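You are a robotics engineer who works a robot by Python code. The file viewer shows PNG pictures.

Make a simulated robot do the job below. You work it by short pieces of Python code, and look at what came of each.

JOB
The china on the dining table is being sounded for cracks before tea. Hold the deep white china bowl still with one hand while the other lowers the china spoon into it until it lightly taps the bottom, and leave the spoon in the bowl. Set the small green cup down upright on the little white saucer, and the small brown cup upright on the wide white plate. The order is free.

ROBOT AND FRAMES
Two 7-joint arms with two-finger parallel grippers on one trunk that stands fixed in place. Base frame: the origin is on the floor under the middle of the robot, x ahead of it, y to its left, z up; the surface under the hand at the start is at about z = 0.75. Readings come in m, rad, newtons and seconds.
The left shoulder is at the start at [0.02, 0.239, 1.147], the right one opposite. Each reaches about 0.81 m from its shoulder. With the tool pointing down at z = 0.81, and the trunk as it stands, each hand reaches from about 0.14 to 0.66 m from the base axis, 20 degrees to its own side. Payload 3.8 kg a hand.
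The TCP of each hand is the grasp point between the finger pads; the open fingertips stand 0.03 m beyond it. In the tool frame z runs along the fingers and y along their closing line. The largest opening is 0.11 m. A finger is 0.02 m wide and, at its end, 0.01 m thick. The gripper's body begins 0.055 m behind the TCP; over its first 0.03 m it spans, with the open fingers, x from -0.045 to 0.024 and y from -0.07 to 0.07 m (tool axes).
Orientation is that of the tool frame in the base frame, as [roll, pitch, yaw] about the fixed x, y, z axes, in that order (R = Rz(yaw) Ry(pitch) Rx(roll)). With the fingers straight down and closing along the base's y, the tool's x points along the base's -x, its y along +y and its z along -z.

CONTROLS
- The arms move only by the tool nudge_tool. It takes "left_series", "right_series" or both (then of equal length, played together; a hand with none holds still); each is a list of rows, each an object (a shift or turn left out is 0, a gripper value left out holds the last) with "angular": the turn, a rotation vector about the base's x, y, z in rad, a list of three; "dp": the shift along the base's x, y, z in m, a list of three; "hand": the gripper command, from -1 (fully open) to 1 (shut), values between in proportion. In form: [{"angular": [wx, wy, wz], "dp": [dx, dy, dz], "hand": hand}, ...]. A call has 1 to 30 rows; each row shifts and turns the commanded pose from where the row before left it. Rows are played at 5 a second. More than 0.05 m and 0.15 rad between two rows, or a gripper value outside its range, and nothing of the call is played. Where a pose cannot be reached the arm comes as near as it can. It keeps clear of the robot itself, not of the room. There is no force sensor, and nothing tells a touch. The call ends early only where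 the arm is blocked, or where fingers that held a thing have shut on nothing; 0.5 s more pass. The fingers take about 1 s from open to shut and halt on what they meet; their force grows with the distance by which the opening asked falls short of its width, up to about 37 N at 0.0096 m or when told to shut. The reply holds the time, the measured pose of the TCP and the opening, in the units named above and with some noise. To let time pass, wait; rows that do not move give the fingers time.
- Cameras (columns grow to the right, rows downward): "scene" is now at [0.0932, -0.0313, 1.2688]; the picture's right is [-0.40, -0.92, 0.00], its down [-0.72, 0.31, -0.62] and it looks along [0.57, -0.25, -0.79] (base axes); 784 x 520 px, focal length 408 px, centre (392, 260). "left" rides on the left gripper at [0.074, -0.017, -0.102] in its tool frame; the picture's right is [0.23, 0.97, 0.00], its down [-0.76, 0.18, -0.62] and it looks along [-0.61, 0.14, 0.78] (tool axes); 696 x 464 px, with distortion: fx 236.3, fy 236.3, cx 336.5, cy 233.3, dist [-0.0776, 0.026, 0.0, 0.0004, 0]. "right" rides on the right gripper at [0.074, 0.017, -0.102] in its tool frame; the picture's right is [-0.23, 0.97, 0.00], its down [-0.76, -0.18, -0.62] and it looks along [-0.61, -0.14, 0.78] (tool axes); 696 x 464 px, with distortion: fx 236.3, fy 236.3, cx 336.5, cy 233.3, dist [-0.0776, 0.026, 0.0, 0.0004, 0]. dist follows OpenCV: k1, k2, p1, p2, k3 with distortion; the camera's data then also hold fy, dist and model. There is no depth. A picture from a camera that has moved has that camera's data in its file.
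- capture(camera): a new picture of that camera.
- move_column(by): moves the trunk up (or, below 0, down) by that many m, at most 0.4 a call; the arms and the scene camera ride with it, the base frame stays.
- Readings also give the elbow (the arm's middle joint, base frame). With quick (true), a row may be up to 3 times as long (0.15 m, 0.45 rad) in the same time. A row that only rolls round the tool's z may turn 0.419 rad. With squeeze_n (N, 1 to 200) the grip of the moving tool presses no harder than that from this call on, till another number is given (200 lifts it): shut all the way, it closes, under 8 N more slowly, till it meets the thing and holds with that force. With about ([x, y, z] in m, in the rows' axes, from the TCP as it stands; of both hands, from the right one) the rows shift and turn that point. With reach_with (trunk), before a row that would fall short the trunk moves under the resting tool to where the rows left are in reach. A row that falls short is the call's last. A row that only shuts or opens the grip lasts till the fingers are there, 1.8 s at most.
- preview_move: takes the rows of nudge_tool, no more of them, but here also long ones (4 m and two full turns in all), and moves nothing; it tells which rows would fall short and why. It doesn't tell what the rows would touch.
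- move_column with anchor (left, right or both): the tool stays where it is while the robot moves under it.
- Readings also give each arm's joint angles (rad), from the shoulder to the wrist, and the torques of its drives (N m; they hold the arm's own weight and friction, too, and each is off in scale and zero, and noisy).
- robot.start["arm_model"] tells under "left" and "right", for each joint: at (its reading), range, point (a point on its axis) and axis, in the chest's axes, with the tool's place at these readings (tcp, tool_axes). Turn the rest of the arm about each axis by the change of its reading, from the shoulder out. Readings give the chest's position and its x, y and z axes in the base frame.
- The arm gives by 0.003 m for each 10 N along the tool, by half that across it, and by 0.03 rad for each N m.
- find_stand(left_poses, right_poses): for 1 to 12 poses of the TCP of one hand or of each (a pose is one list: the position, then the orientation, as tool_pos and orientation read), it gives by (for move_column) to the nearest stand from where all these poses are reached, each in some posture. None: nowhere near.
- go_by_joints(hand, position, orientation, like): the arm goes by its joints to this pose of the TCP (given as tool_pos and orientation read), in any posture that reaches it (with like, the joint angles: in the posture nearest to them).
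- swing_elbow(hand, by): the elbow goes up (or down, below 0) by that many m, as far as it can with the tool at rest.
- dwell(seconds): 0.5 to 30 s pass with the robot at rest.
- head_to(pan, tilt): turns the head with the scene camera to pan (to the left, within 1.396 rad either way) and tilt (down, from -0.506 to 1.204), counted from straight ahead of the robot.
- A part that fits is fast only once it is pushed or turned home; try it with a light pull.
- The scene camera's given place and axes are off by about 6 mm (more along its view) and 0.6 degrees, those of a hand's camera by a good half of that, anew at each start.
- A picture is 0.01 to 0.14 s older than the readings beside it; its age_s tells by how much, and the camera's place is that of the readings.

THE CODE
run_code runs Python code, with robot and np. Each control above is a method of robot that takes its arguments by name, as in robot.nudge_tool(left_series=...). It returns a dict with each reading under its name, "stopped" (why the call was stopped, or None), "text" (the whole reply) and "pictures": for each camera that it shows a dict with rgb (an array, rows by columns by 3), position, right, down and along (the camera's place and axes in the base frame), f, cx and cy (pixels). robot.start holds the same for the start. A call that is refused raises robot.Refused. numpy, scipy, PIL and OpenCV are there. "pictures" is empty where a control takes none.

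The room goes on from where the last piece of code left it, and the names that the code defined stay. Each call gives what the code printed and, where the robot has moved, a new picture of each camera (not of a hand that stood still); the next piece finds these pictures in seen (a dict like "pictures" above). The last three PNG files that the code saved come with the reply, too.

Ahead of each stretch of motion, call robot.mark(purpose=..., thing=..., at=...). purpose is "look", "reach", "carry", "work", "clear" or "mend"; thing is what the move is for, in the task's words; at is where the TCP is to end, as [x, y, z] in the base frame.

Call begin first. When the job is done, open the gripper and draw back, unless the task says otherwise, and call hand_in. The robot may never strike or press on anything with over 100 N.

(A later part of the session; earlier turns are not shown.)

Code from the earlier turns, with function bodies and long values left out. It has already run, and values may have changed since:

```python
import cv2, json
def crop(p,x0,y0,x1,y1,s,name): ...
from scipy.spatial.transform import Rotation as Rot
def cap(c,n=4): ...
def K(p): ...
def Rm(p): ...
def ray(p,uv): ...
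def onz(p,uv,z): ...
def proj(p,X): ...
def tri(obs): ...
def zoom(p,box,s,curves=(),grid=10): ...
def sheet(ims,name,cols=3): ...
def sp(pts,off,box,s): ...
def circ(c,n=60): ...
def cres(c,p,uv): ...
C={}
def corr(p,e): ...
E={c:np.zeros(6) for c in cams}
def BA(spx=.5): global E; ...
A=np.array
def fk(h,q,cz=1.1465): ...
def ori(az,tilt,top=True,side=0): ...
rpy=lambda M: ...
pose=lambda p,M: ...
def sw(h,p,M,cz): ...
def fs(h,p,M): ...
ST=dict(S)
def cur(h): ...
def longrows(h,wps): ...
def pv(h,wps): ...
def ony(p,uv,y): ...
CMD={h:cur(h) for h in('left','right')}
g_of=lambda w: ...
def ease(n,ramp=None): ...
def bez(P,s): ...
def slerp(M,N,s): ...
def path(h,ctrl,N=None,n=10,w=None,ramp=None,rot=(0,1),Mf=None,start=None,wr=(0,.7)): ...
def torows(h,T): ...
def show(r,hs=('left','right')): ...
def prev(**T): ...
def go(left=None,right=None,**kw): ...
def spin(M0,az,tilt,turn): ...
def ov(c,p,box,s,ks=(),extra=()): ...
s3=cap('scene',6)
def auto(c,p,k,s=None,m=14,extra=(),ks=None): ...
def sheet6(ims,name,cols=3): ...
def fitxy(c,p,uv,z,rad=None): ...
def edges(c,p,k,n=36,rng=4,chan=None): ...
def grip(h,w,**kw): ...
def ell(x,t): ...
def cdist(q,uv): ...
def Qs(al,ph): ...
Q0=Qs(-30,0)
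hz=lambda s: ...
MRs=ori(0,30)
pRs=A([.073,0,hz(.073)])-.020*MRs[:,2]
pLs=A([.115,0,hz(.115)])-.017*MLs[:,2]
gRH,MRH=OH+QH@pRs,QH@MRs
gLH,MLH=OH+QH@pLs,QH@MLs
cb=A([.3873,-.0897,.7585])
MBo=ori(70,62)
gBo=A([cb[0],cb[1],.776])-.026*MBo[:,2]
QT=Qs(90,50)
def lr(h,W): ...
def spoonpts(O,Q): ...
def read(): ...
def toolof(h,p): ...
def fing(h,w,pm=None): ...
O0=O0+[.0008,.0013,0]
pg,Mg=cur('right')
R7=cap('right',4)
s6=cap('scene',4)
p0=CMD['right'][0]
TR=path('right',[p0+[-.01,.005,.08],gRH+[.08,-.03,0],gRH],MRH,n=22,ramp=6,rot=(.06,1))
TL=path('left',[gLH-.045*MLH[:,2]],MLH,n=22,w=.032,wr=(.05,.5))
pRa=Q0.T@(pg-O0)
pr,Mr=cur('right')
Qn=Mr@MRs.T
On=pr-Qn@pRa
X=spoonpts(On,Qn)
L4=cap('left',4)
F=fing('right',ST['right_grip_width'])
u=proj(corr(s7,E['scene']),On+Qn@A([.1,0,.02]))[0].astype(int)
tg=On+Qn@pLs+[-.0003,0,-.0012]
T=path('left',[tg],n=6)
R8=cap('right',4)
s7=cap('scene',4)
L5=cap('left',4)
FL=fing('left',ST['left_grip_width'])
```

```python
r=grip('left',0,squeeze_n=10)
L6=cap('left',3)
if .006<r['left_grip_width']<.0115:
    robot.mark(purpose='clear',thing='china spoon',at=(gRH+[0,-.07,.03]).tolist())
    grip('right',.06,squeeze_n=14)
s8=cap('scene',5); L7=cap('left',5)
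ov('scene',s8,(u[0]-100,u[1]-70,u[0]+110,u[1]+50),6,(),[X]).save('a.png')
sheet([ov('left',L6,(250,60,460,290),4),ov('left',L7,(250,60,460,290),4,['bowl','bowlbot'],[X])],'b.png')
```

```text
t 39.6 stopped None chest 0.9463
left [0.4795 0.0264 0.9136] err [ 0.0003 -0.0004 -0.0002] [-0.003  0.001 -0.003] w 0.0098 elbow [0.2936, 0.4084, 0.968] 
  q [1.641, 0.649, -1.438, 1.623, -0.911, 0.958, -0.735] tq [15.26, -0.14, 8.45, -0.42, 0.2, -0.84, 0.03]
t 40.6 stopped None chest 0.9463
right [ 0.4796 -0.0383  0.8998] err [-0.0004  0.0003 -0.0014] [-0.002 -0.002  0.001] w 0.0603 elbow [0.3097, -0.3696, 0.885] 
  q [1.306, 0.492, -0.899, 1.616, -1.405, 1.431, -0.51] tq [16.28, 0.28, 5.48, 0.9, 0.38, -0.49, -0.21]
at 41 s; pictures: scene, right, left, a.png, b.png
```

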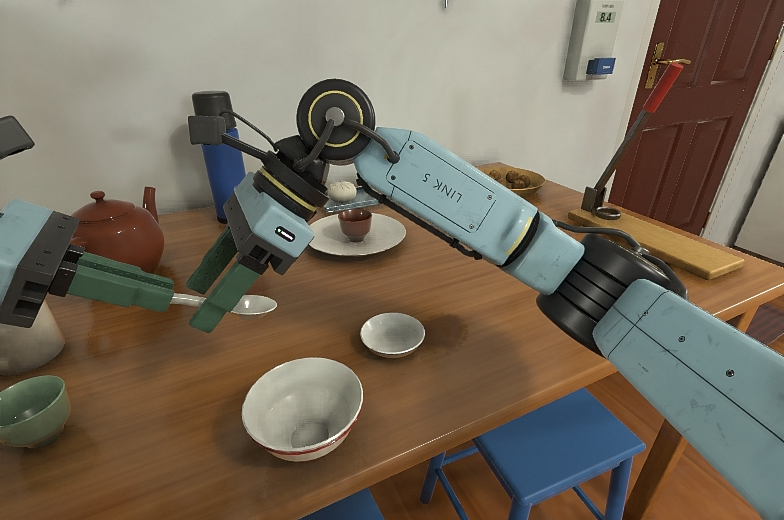

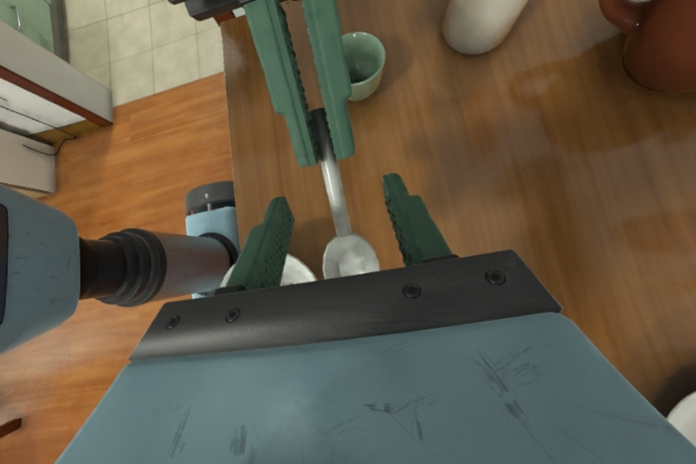

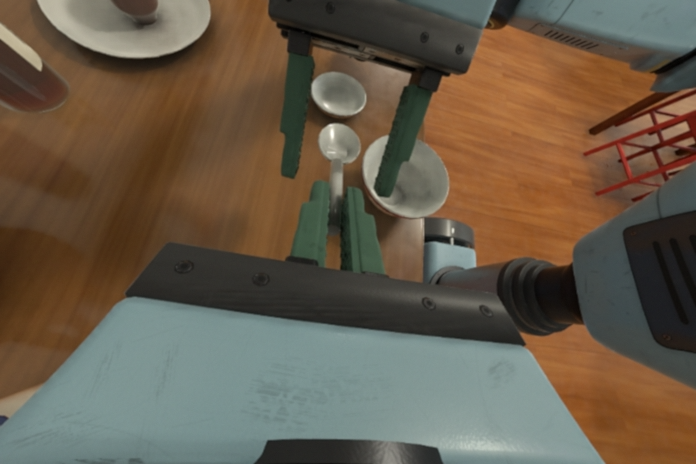

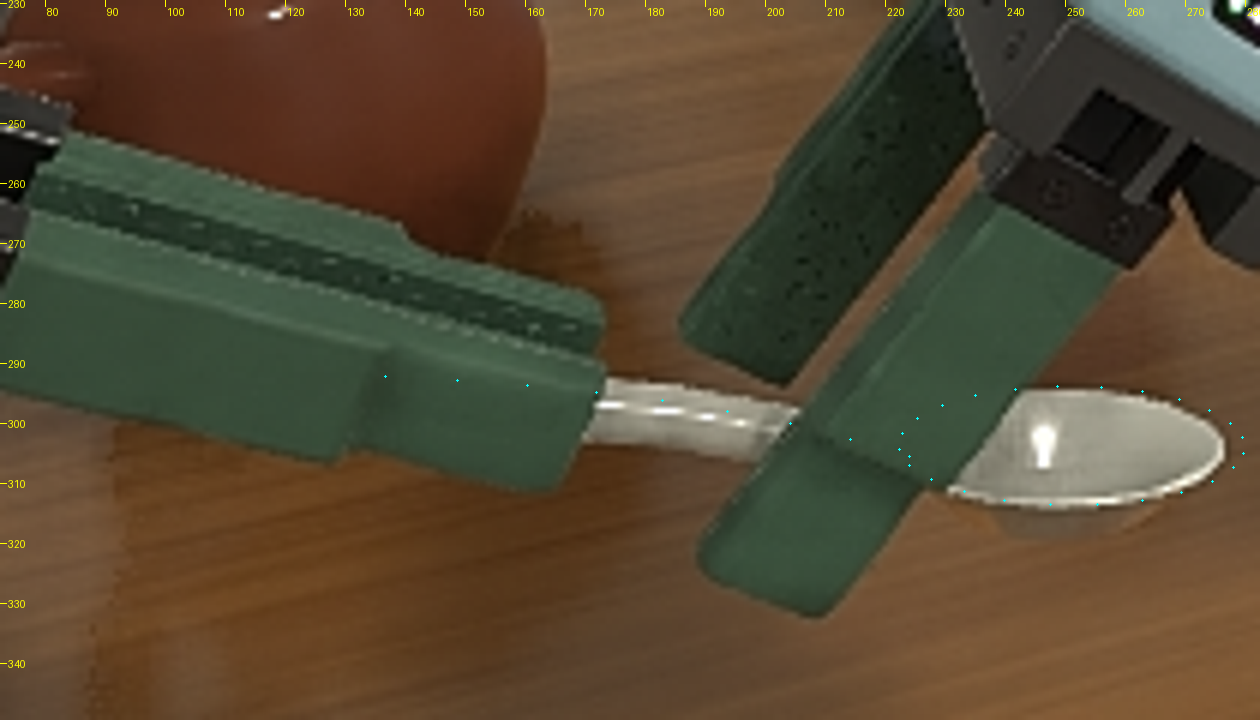

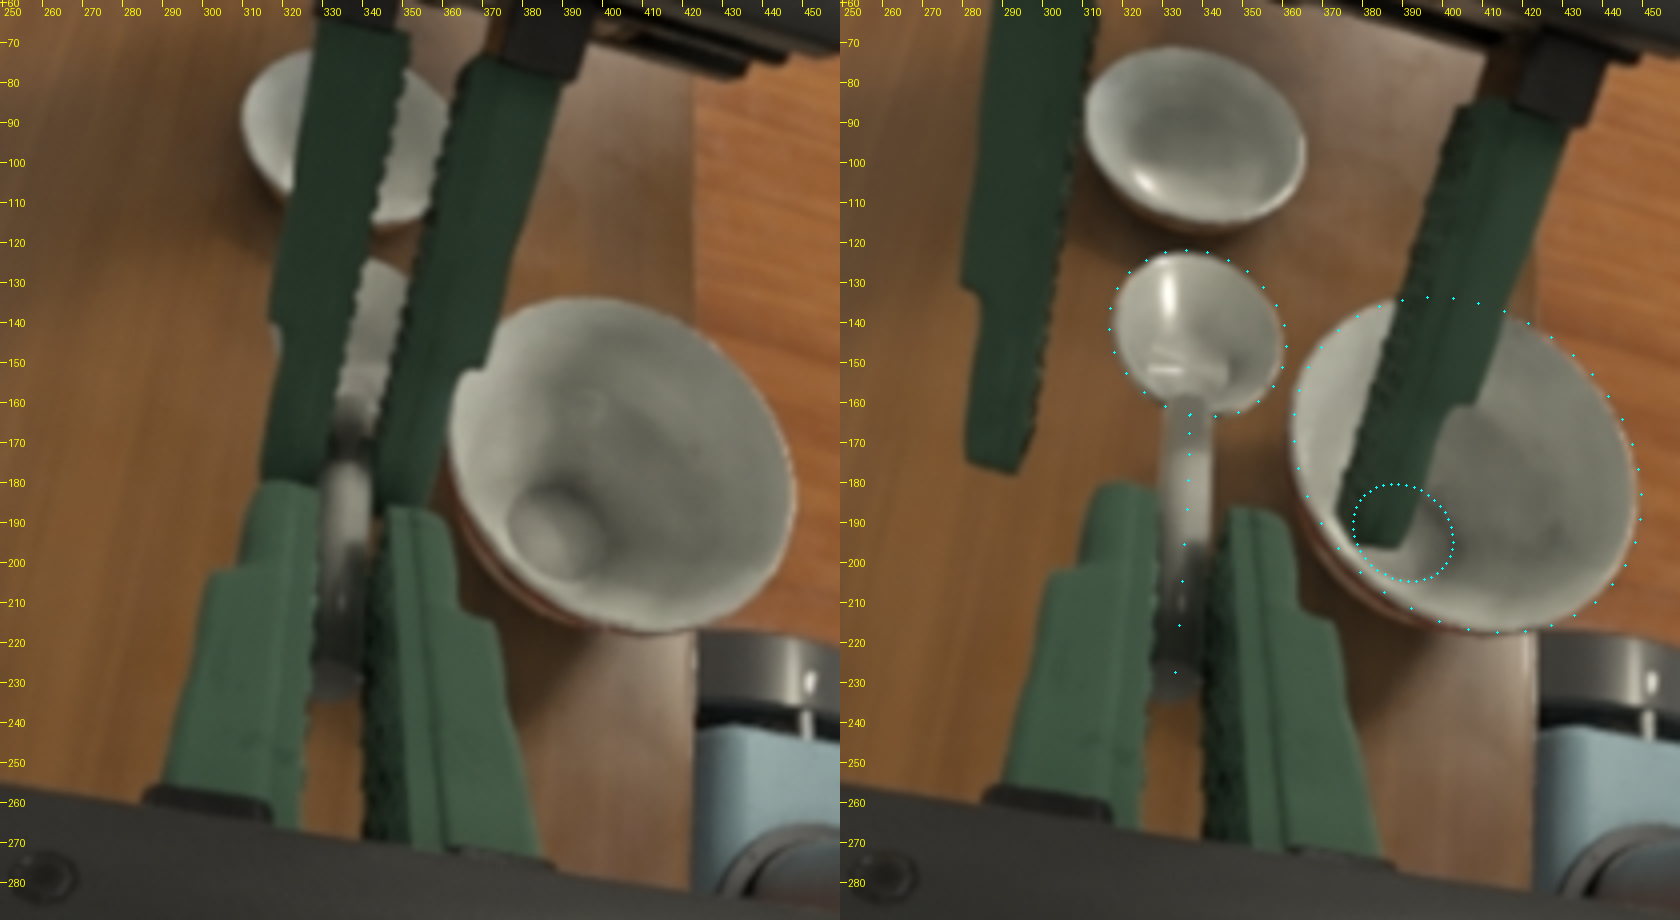

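```python
pl,Ml=cur('left'); Oa=On+[0,.001,-.0008]
SL_O=Ml.T@(Oa-pl); SL_Q=Ml.T@Qn; print('spoon in left tool',SL_O.round(4))
# upper bound on the bowl's outer radius from its outline in the scene picture
im=s3['rgb'].astype(float); pc=corr(s3,E['scene'])
sil=A([(268,451.5),(272,455),(280,459.3),(290,461.6),(298,461.8),(308,460.8),(318,457.5),(328,452),(337,445),(344,437.5),(349,429.5),(352,424.5)])
off=(edges('scene',s3,'bowl').mean(0)*0)
for z in np.arange(.77,.811,.005):
    print(round(z,3),np.linalg.norm(onz(pc,sil,z)[:,:2]-C['bowl'][:2],axis=1).min().round(4),end=' | ')
print()
def simik(h,T,cz=None):
    cz=cz or ST['chest position'][2]; q=A(ST[h+'_joint angles'],float); out=[]
    for p,M,_ in T:
        for it in range(4):
            p0,M0_,P=fk(h,q,cz); J=np.zeros((6,7))
            for i in range(7):
                d=q.copy(); d[i]+=1e-4; p1,M1,_=fk(h,d,cz); J[:,i]=np.r_[p1-p0,.2*Rot.from_matrix(M1@M0_.T).as_rotvec()]/1e-4
            q=q+np.linalg.pinv(J)@np.r_[p-p0,.2*Rot.from_matrix(M@M0_.T).as_rotvec()]
        out.append((q.copy(),fk(h,q,cz)[2]))
    return out
def box(xr,yr,zr,st=.005): return A(np.meshgrid(*[np.linspace(a,b,max(2,int((b-a)/st)+1)) for a,b in(xr,yr,zr)])).reshape(3,-1).T
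def handpts(w): return np.r_[box((-.01,.01),(w/2,w/2+.012),(-.055,.03)),box((-.01,.01),(-w/2-.012,-w/2),(-.055,.03)),box((-.045,.024),(-.075,.075),(-.11,-.055),.01)]
from scipy.spatial import cKDTree
bowlP=np.concatenate([circ([cb[0],cb[1],z,r_],90) for z,r_ in[(.812,.056),(.806,.054),(.80,.0515),(.795,.05),(.79,.048),(.785,.046),(.78,.044),(.77,.037)]]); tb=cKDTree(bowlP)
preB=gBo-.06*MBo[:,2]; p0=CMD['right'][0]
TR=path('right',[p0+[0,-.11,.05],preB+[-.005,-.05,.07],preB],MBo,n=16,w=.11,wr=(0,.1),rot=(.15,.9))
def leftfor(O,Q): M=Q@SL_Q.T; return O-M@SL_O,M
cont=A([.002,0,.0095]); gLT,MLT=leftfor(cb+[0,-.005,0]-QT@cont,QT); print(gLT)
TL=[(*CMD['left'],None)]*6+path('left',[gLT+[0,0,.085]],MLT,n=10)
sim=simik('right',TR)
for a,b,(q,P) in zip(TR,TL,sim):
    H=a[0]+handpts(.11*(1-a[2])/2)@a[1].T; Xs=spoonpts(b[0]+b[1]@SL_O,b[1]@SL_Q)
    print(a[0].round(3),'bowl',tb.query(H)[0].min().round(3),'spoon',cKDTree(Xs).query(H)[0].min().round(3),'elbow',P[3].round(2),'wrist',P[5].round(2))
print(sim[-1][0].round(2)); prev(left=TL,right=TR)
```

```text
spoon in left tool [ 1.24e-02 -1.00e-04  1.33e-01]
0.77 0.0347 | 0.775 0.038 | 0.78 0.0413 | 0.785 0.0442 | 0.79 0.0461 | 0.795 0.0483 | 0.8 0.0504 | 0.805 0.0527 | 0.81 0.0551 | 
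[ 0.38741475 -0.03079752  0.87118037]
[ 0.48  -0.041  0.902] bowl 0.066 spoon 0.023 elbow [ 0.31 -0.37  0.89] wrist [ 0.48 -0.18  1.04]
[ 0.48  -0.048  0.905] bowl 0.066 spoon 0.027 elbow [ 0.31 -0.38  0.89] wrist [ 0.48 -0.18  1.04]
[ 0.479 -0.059  0.909] bowl 0.069 spoon 0.035 elbow [ 0.3  -0.38  0.89] wrist [ 0.48 -0.19  1.04]
[ 0.476 -0.074  0.914] bowl 0.075 spoon 0.036 elbow [ 0.3  -0.39  0.89] wrist [ 0.48 -0.21  1.05]
[ 0.469 -0.093  0.918] bowl 0.082 spoon 0.037 elbow [ 0.29 -0.41  0.89] wrist [ 0.46 -0.23  1.05]
[ 0.46  -0.113  0.919] bowl 0.087 spoon 0.04 elbow [ 0.27 -0.43  0.88] wrist [ 0.45 -0.26  1.04]
[ 0.446 -0.134  0.916] bowl 0.084 spoon 0.047 elbow [ 0.25 -0.46  0.87] wrist [ 0.43 -0.28  1.04]
[ 0.429 -0.151  0.909] bowl 0.072 spoon 0.056 elbow [ 0.22 -0.48  0.87] wrist [ 0.4  -0.3   1.02]
[ 0.411 -0.166  0.898] bowl 0.06 spoon 0.062 elbow [ 0.19 -0.5   0.86] wrist [ 0.38 -0.32  1.01]
[ 0.393 -0.175  0.884] bowl 0.048 spoon 0.065 elbow [ 0.16 -0.52  0.86] wrist [ 0.35 -0.33  0.99]
[ 0.378 -0.178  0.867] bowl 0.037 spoon 0.066 elbow [ 0.13 -0.53  0.86] wrist [ 0.33 -0.33  0.96]
[ 0.368 -0.177  0.85 ] bowl 0.029 spoon 0.065 elbow [ 0.11 -0.54  0.87] wrist [ 0.31 -0.33  0.94]
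[ 0.363 -0.172  0.835] bowl 0.023 spoon 0.065 elbow [ 0.1  -0.54  0.87] wrist [ 0.31 -0.33  0.92]
[ 0.361 -0.167  0.825] bowl 0.018 spoon 0.066 elbow [ 0.1  -0.54  0.86] wrist [ 0.3  -0.32  0.91]
[ 0.361 -0.162  0.818] bowl 0.016 spoon 0.069 elbow [ 0.11 -0.54  0.86] wrist [ 0.3  -0.32  0.91]
[ 0.361 -0.161  0.816] bowl 0.015 spoon 0.069 elbow [ 0.11 -0.54  0.86] wrist [ 0.3  -0.32  0.91]
[ 0.57  1.23 -0.6   2.34 -1.4   0.73 -0.43]
left_series 16 max 0.018 0.093
right_series 16 max 0.026 0.059
every row is in reach
at 41 s; pictures: scene
```

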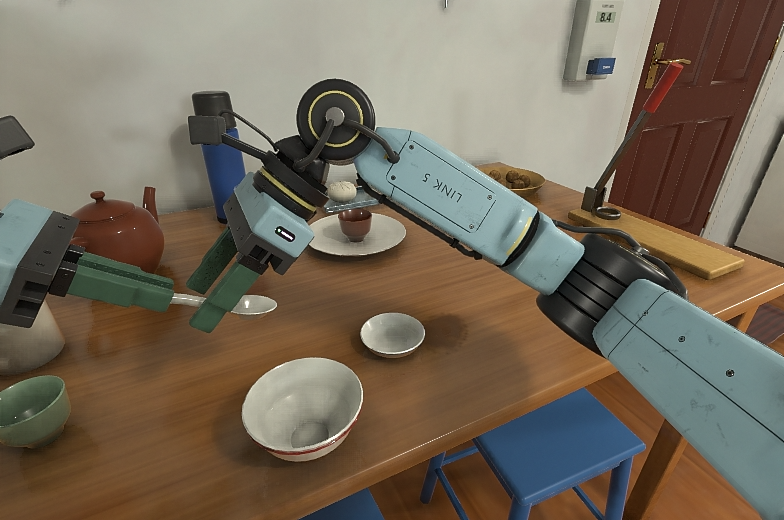

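```python
robot.mark(purpose='reach',thing='deep white china bowl',at=gBo.tolist())
go(left=TL,right=TR)
def spoonnow():
    pl,Ml=cur('left'); return spoonpts(pl+Ml@SL_O,Ml@SL_Q)
R9=cap('right',4); s9=cap('scene',4); L8=cap('left',4); F=fing('right',ST['right_grip_width']); X=spoonnow()
ov('right',R9,(180,60,520,310),4,['bowl'],[F,X]).save('a.png')
sheet([ov('scene',s9,(190,230,410,480),4,['bowl','bowlbot'],[F,X]),ov('left',L8,(250,60,450,290),4,['bowl','bowlbot'],[X])],'b.png')
```

```text
t 44.3 stopped None chest 0.9464
left [ 0.3878 -0.0309  0.9561] err [ 0.0004 -0.0001 -0.0001] [ 0.003 -0.     0.002] w 0.0098 elbow [0.2959, 0.3164, 1.0988] 
  q [2.075, 0.335, -1.611, 1.669, -1.002, 1.307, -0.239] tq [13.85, 1.57, 7.34, -2.14, 0.06, -0.42, 0.01]
right [ 0.3606 -0.161   0.8164] err [-0.0007  0.0001  0.    ] [-0.     0.002  0.002] w 0.1101 elbow [0.1043, -0.5366, 0.8522] 
  q [0.539, 1.222, -0.571, 2.337, -1.405, 0.75, -0.429] tq [7.94, 6.82, 5.11, 0.95, 0.32, -0.63, -0.21]
at 44 s; pictures: scene, right, left, a.png, b.png
```

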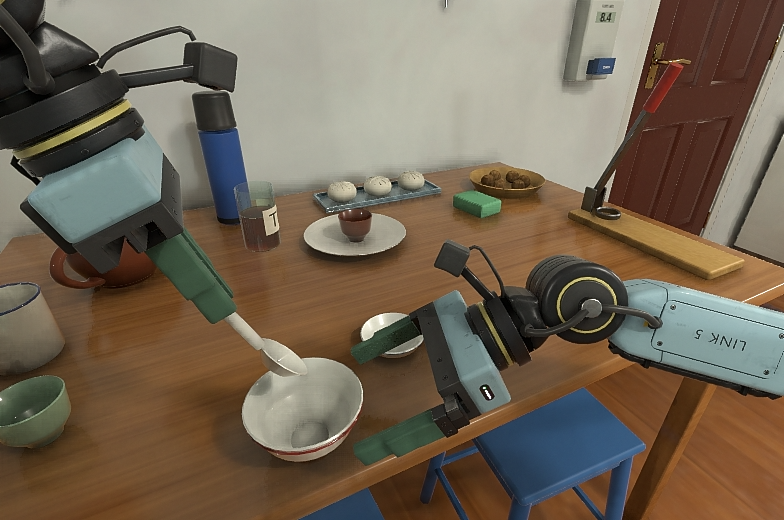

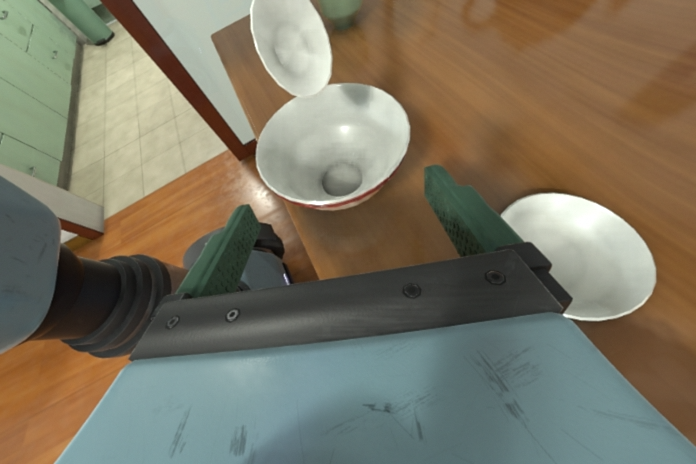

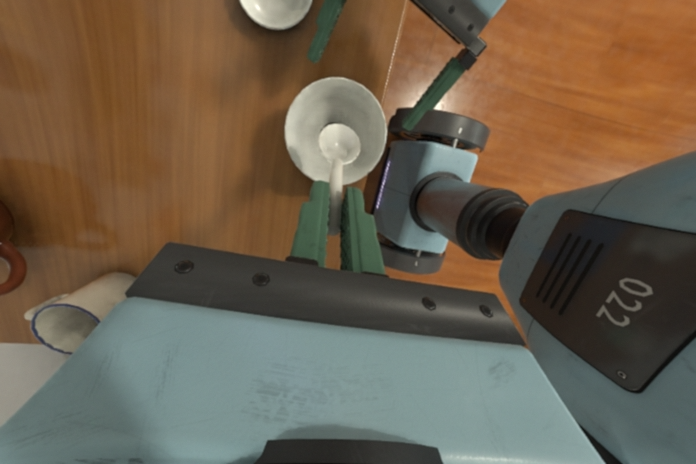

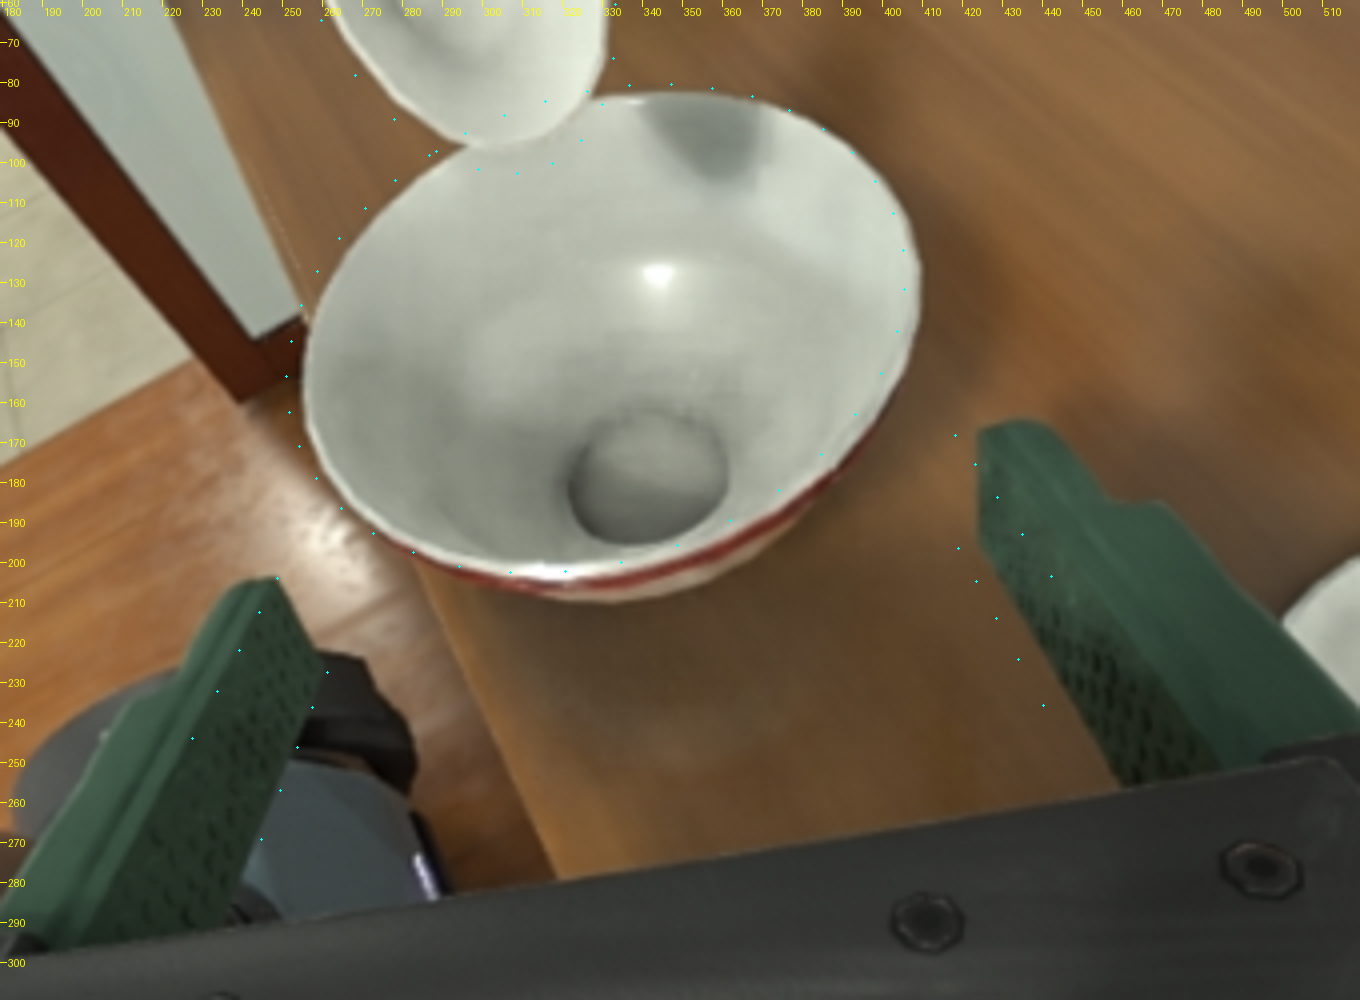

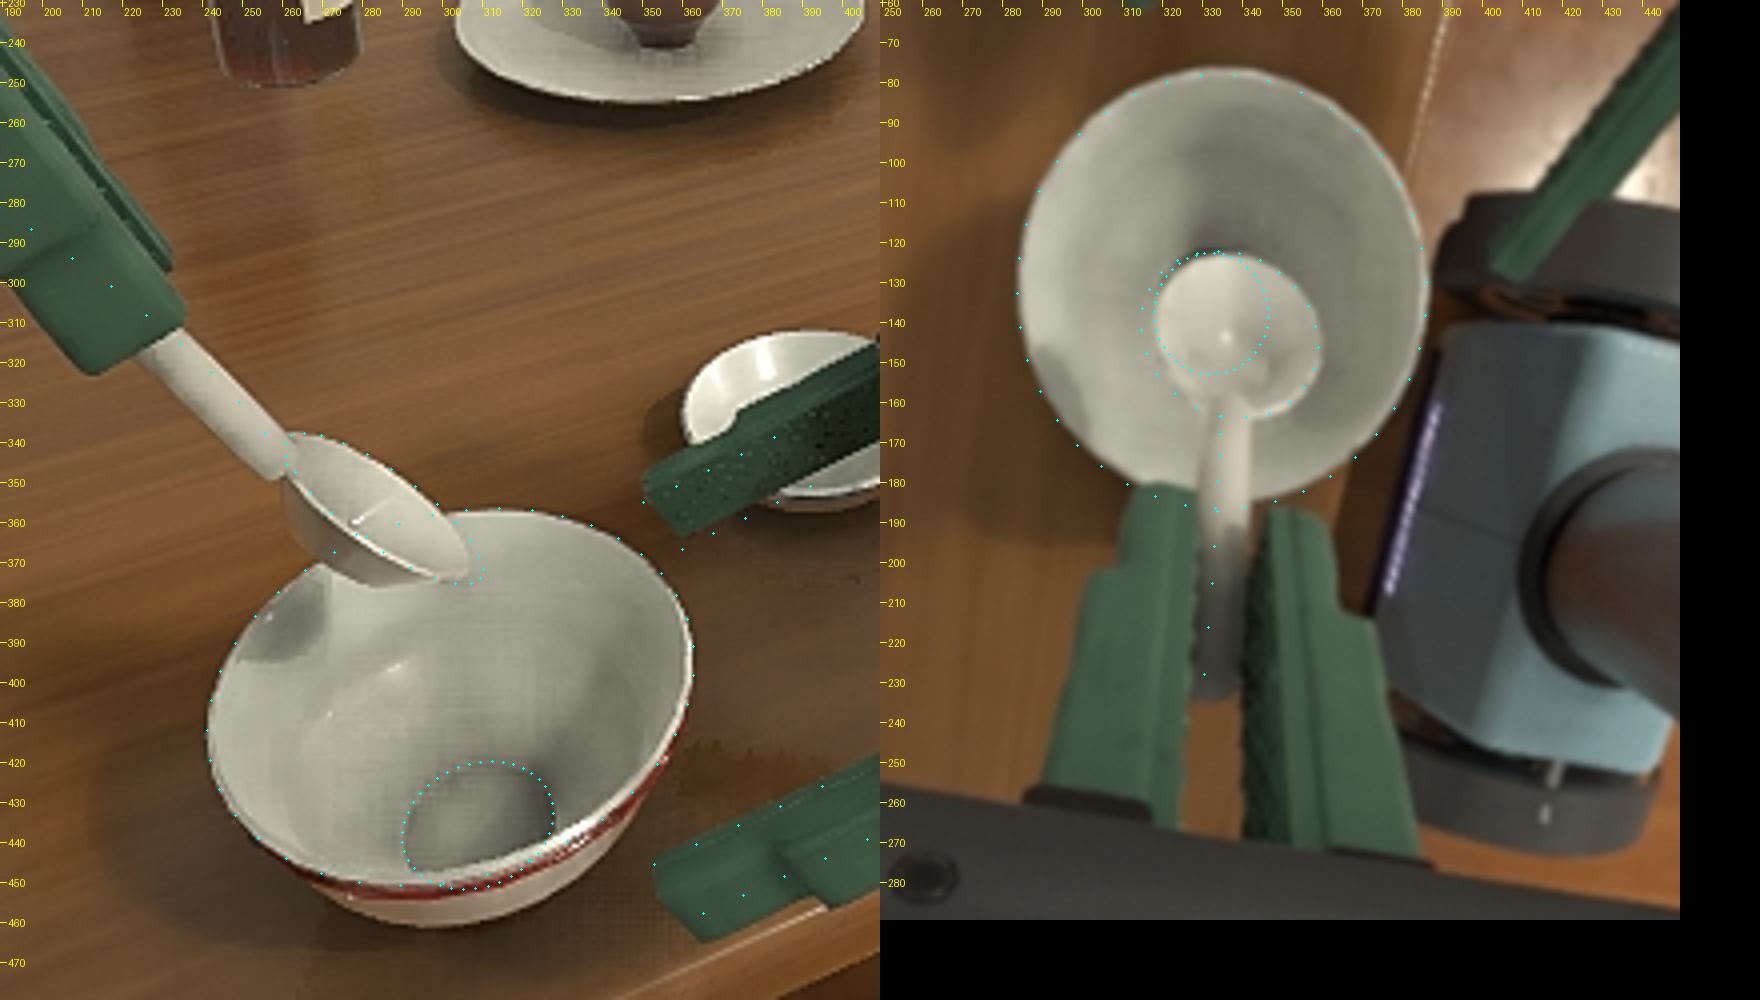

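```python
hdg=A([np.cos(np.radians(70)),np.sin(np.radians(70)),0])
g2=gBo+.0017*MBo[:,1]-.001*hdg+[0,0,.001]
T=path('right',[g2],n=8)
if prev(right=T): go(right=T)
R10=cap('right',4); s10=cap('scene',4); L9=cap('left',4); F=fing('right',ST['right_grip_width'])
ov('right',R10,(160,60,520,310),4,['bowl'],[F]).save('a.png')
sheet([ov('scene',s10,(210,300,430,500),4,['bowl','bowlbot'],[F]),ov('left',L9,(240,20,440,220),4,['bowl'],[F])],'b.png')
```

```text
right_series 8 max 0.011 0.0
every row is in reach
t 46.3 stopped None chest 0.9464
right [ 0.3798 -0.1129  0.7886] err [-0.0009 -0.0001 -0.0006] [-0.003  0.003  0.   ] w 0.1101 elbow [0.1508, -0.4997, 0.8031] 
  q [0.611, 1.005, -0.705, 2.283, -1.67, 0.801, -0.283] tq [10.17, 4.98, 4.84, 2.02, 0.1, -0.66, -0.12]
at 46 s; pictures: scene, right, a.png, b.png
```

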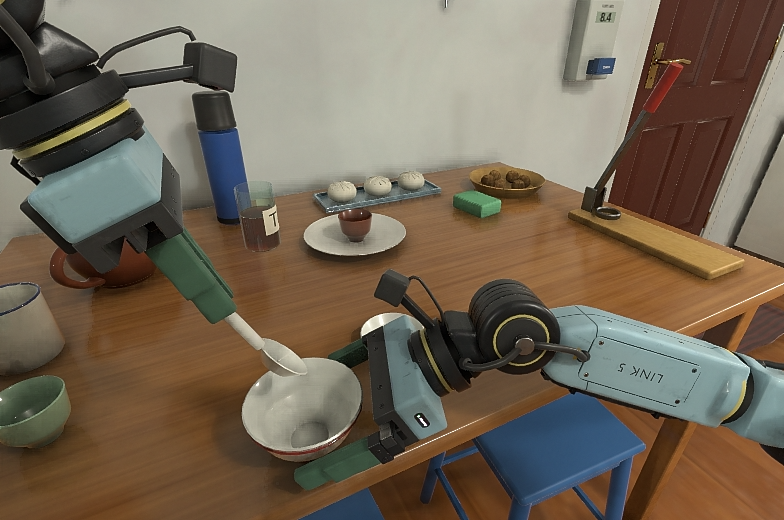

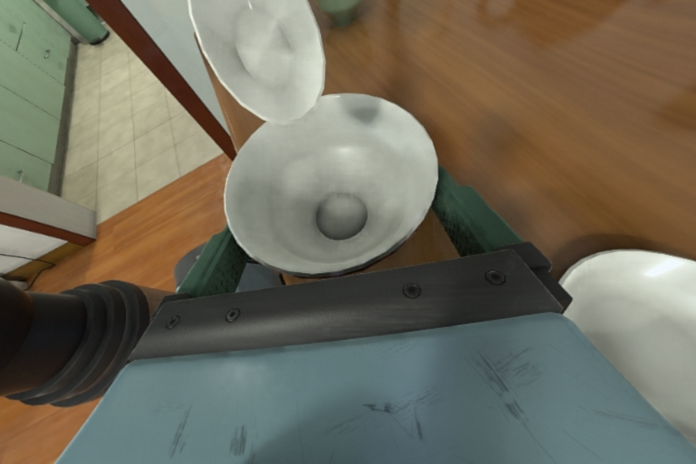

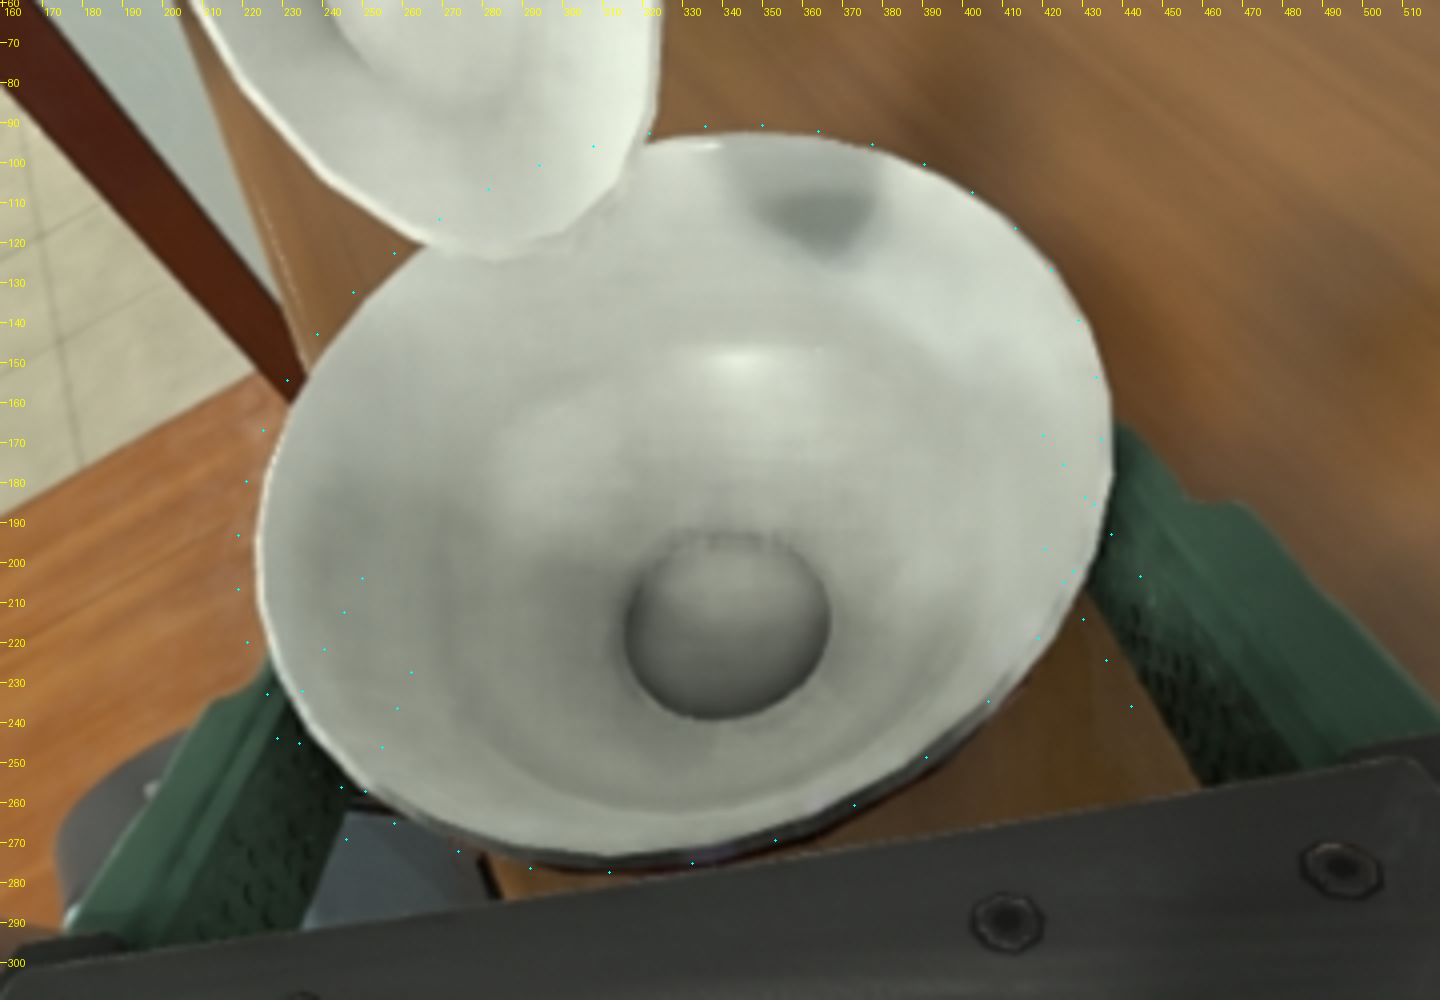

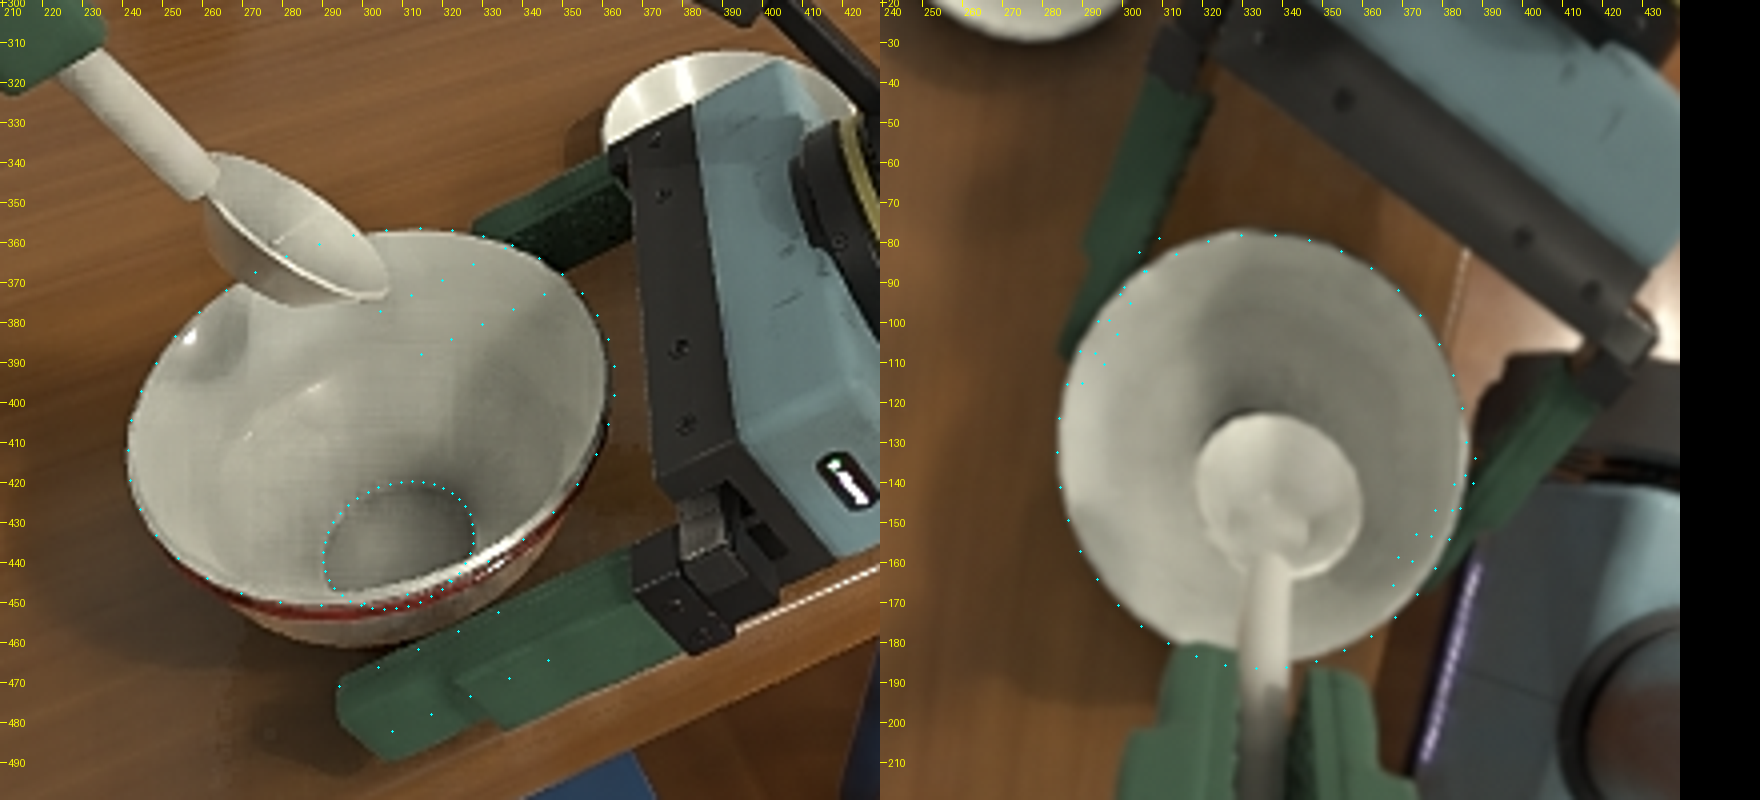

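```python
robot.mark(purpose='work',thing='deep white china bowl',at=g2.tolist())
r=grip('right',0,squeeze_n=8)
R11=cap('right',4); s11=cap('scene',4); L10=cap('left',4)
sheet([ov('right',R10,(200,0,480,300),3,['bowl']),ov('right',R11,(200,0,480,300),3,['bowl'])],'a.png')
sheet([ov('scene',s11,(210,300,430,500),4,['bowl','bowlbot']),ov('left',L10,(240,20,440,220),4,['bowl'])],'b.png')
```

```text
t 47.6 stopped None chest 0.9464
right [ 0.3787 -0.1128  0.7885] err [-0.002  -0.     -0.0007] [ 0.004 -0.001  0.003] w 0.0954 elbow [0.145, -0.5008, 0.8053] 
  q [0.606, 1.009, -0.702, 2.285, -1.665, 0.792, -0.291] tq [9.67, 5.49, 5.04, 2.22, 0.14, -0.73, -0.13]
at 48 s; pictures: scene, right, a.png, b.png
```

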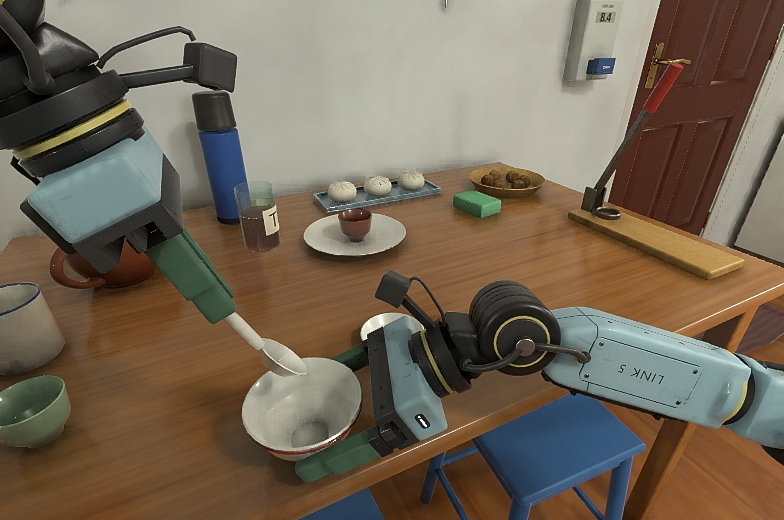

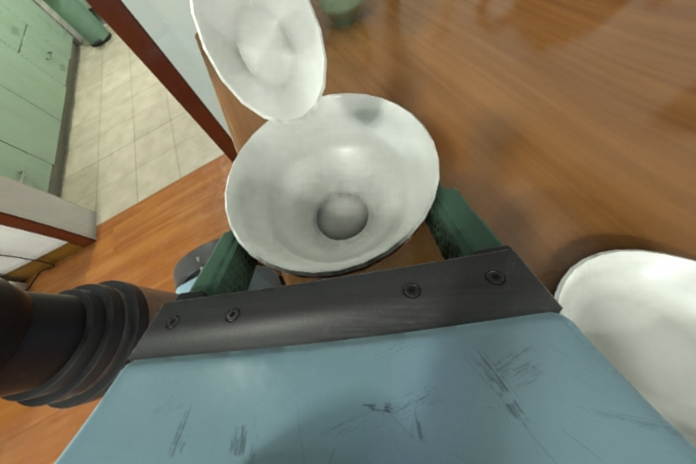

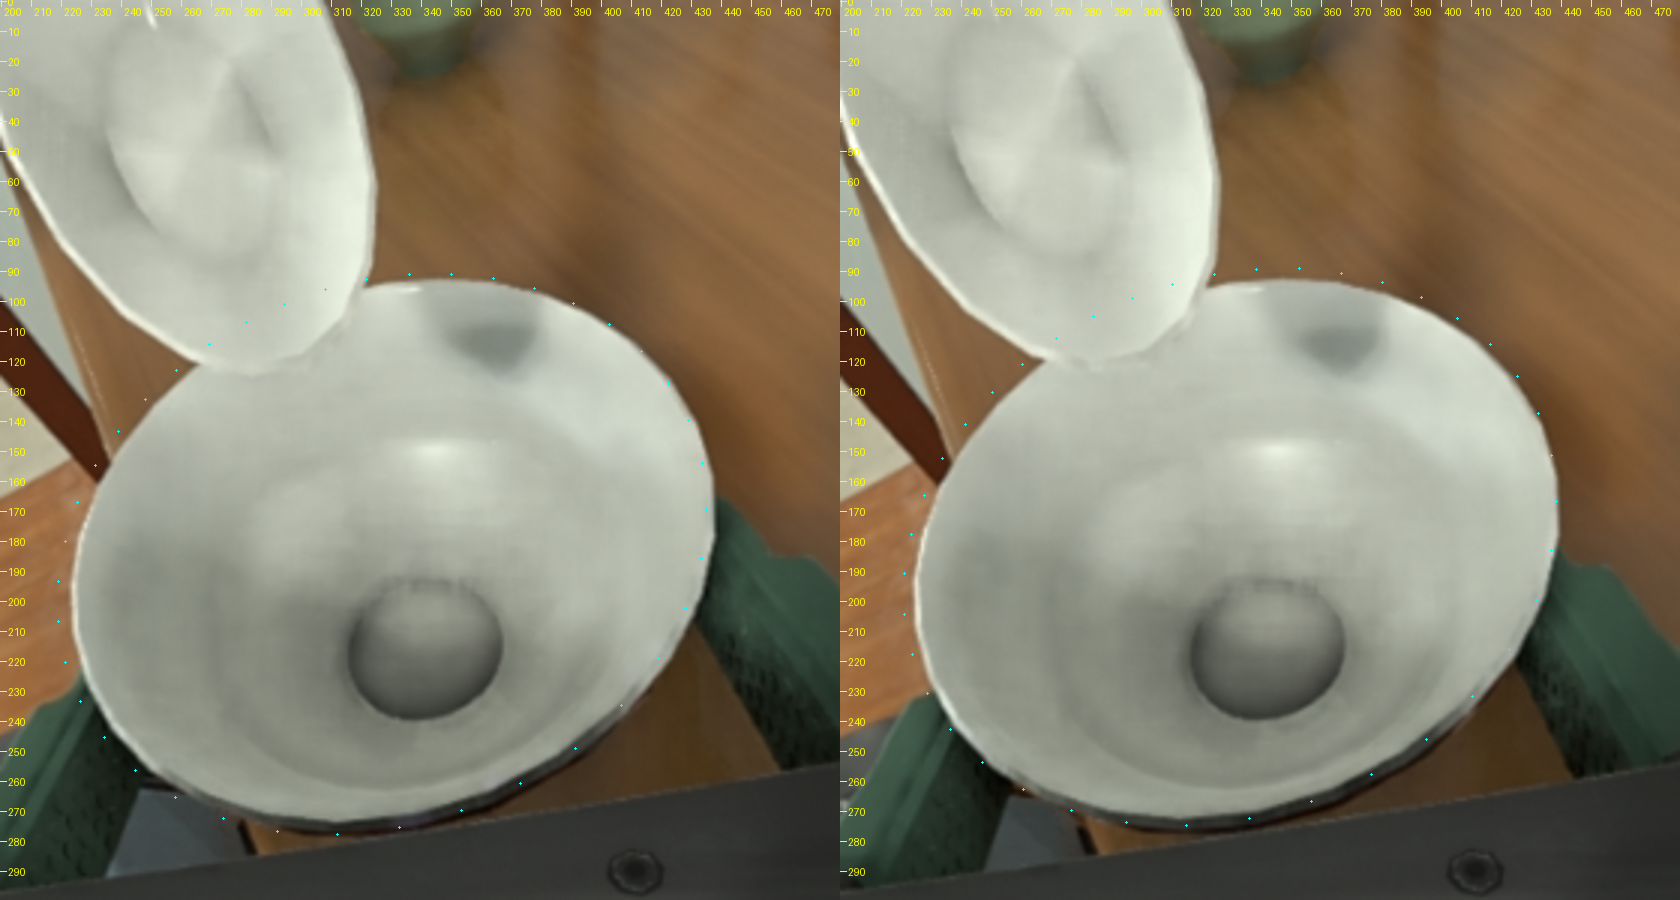

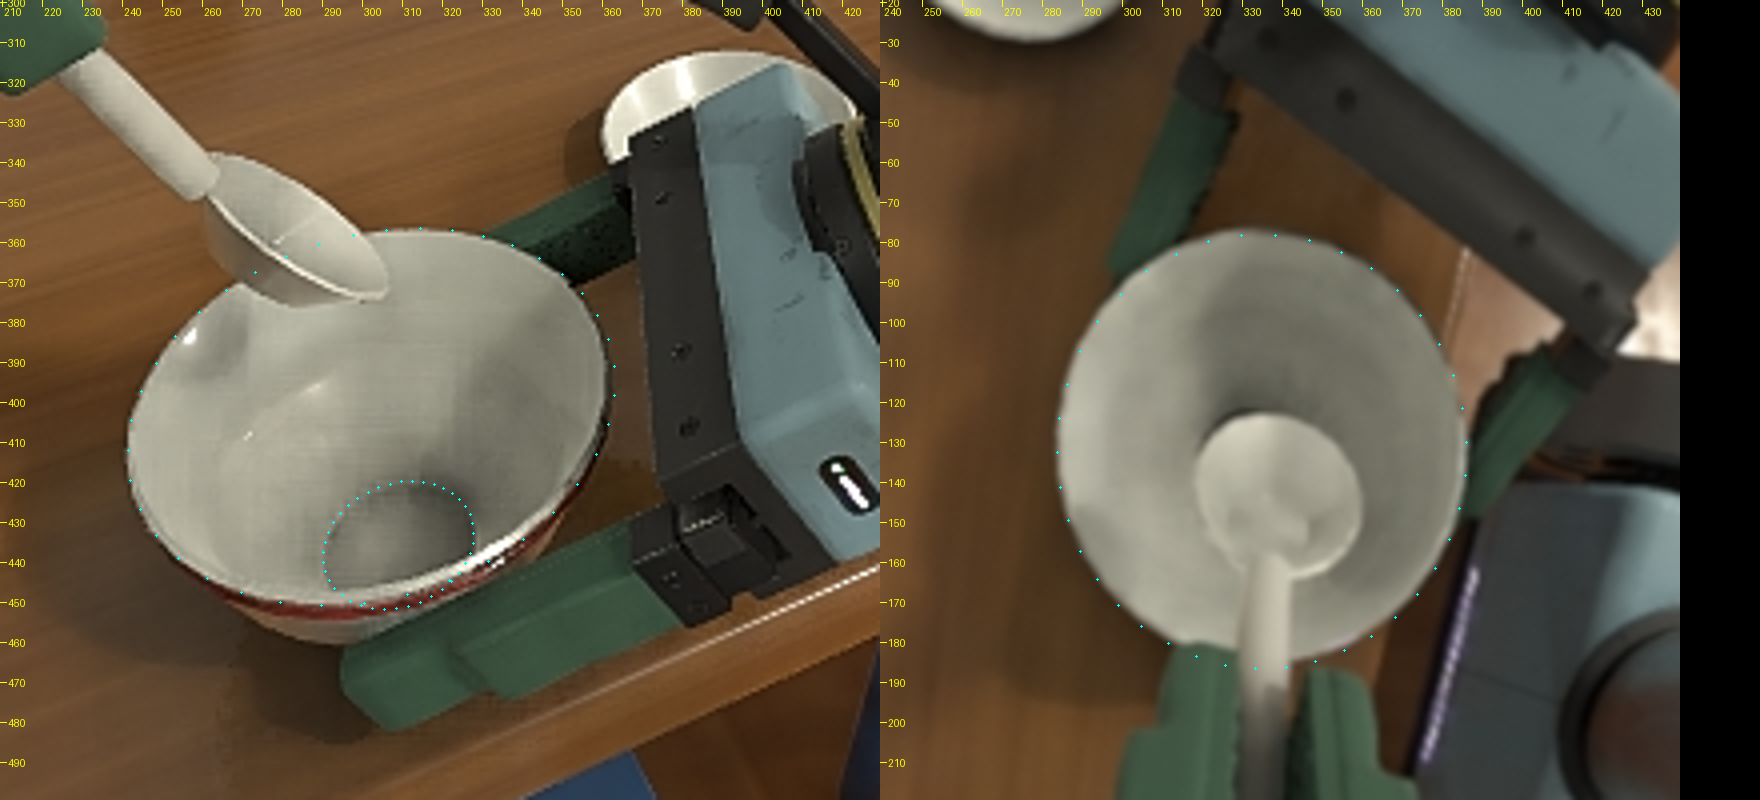

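```python
gT=gLT+[0,-.003,0]
robot.mark(purpose='work',thing='china spoon',at=(gT-[0,0,.003]).tolist())
T=path('left',[gT+[0,0,.009]],n=9)
if prev(left=T): go(left=T)
def look3():
    a,b,c=cap('right',5),cap('scene',5),cap('left',5); X=spoonnow()
    sheet([ov('right',a,(270,100,400,260),6,['bowlbot'],[X]),ov('scene',b,(240,370,345,465),9,['bowlbot'],[X])],'a.png'); return a,b,c
R12,s12,L11=look3()
def enh(p,box,s):
    g=cv2.cvtColor(p['rgb'],cv2.COLOR_RGB2GRAY).astype(float); x0,y0,x1,y1=box; lo,hi=np.percentile(g[y0:y1,x0:x1],[1,99.5]); q=dict(p); q['rgb']=np.repeat(np.clip((g-lo)/(hi-lo)*255,0,255).astype(np.uint8)[:,:,None],3,2); return zoom(q,box,s)
sheet([enh(R12,(295,160,385,250),9),enh(s12,(275,400,335,455),14)],'b.png')
```

```text
left_series 9 max 0.013 0.0
every row is in reach
t 49.8 stopped None chest 0.9467
left [ 0.3877 -0.0348  0.8797] err [ 0.0003 -0.001  -0.0005] [ 0.003  0.001 -0.001] w 0.0098 elbow [0.3067, 0.3204, 1.0676] 
  q [1.986, 0.346, -1.712, 1.784, -1.121, 1.15, -0.197] tq [14.3, 1.58, 7.8, -1.2, 0.01, -0.43, 0.04]
at 50 s; pictures: scene, left, a.png, b.png
```

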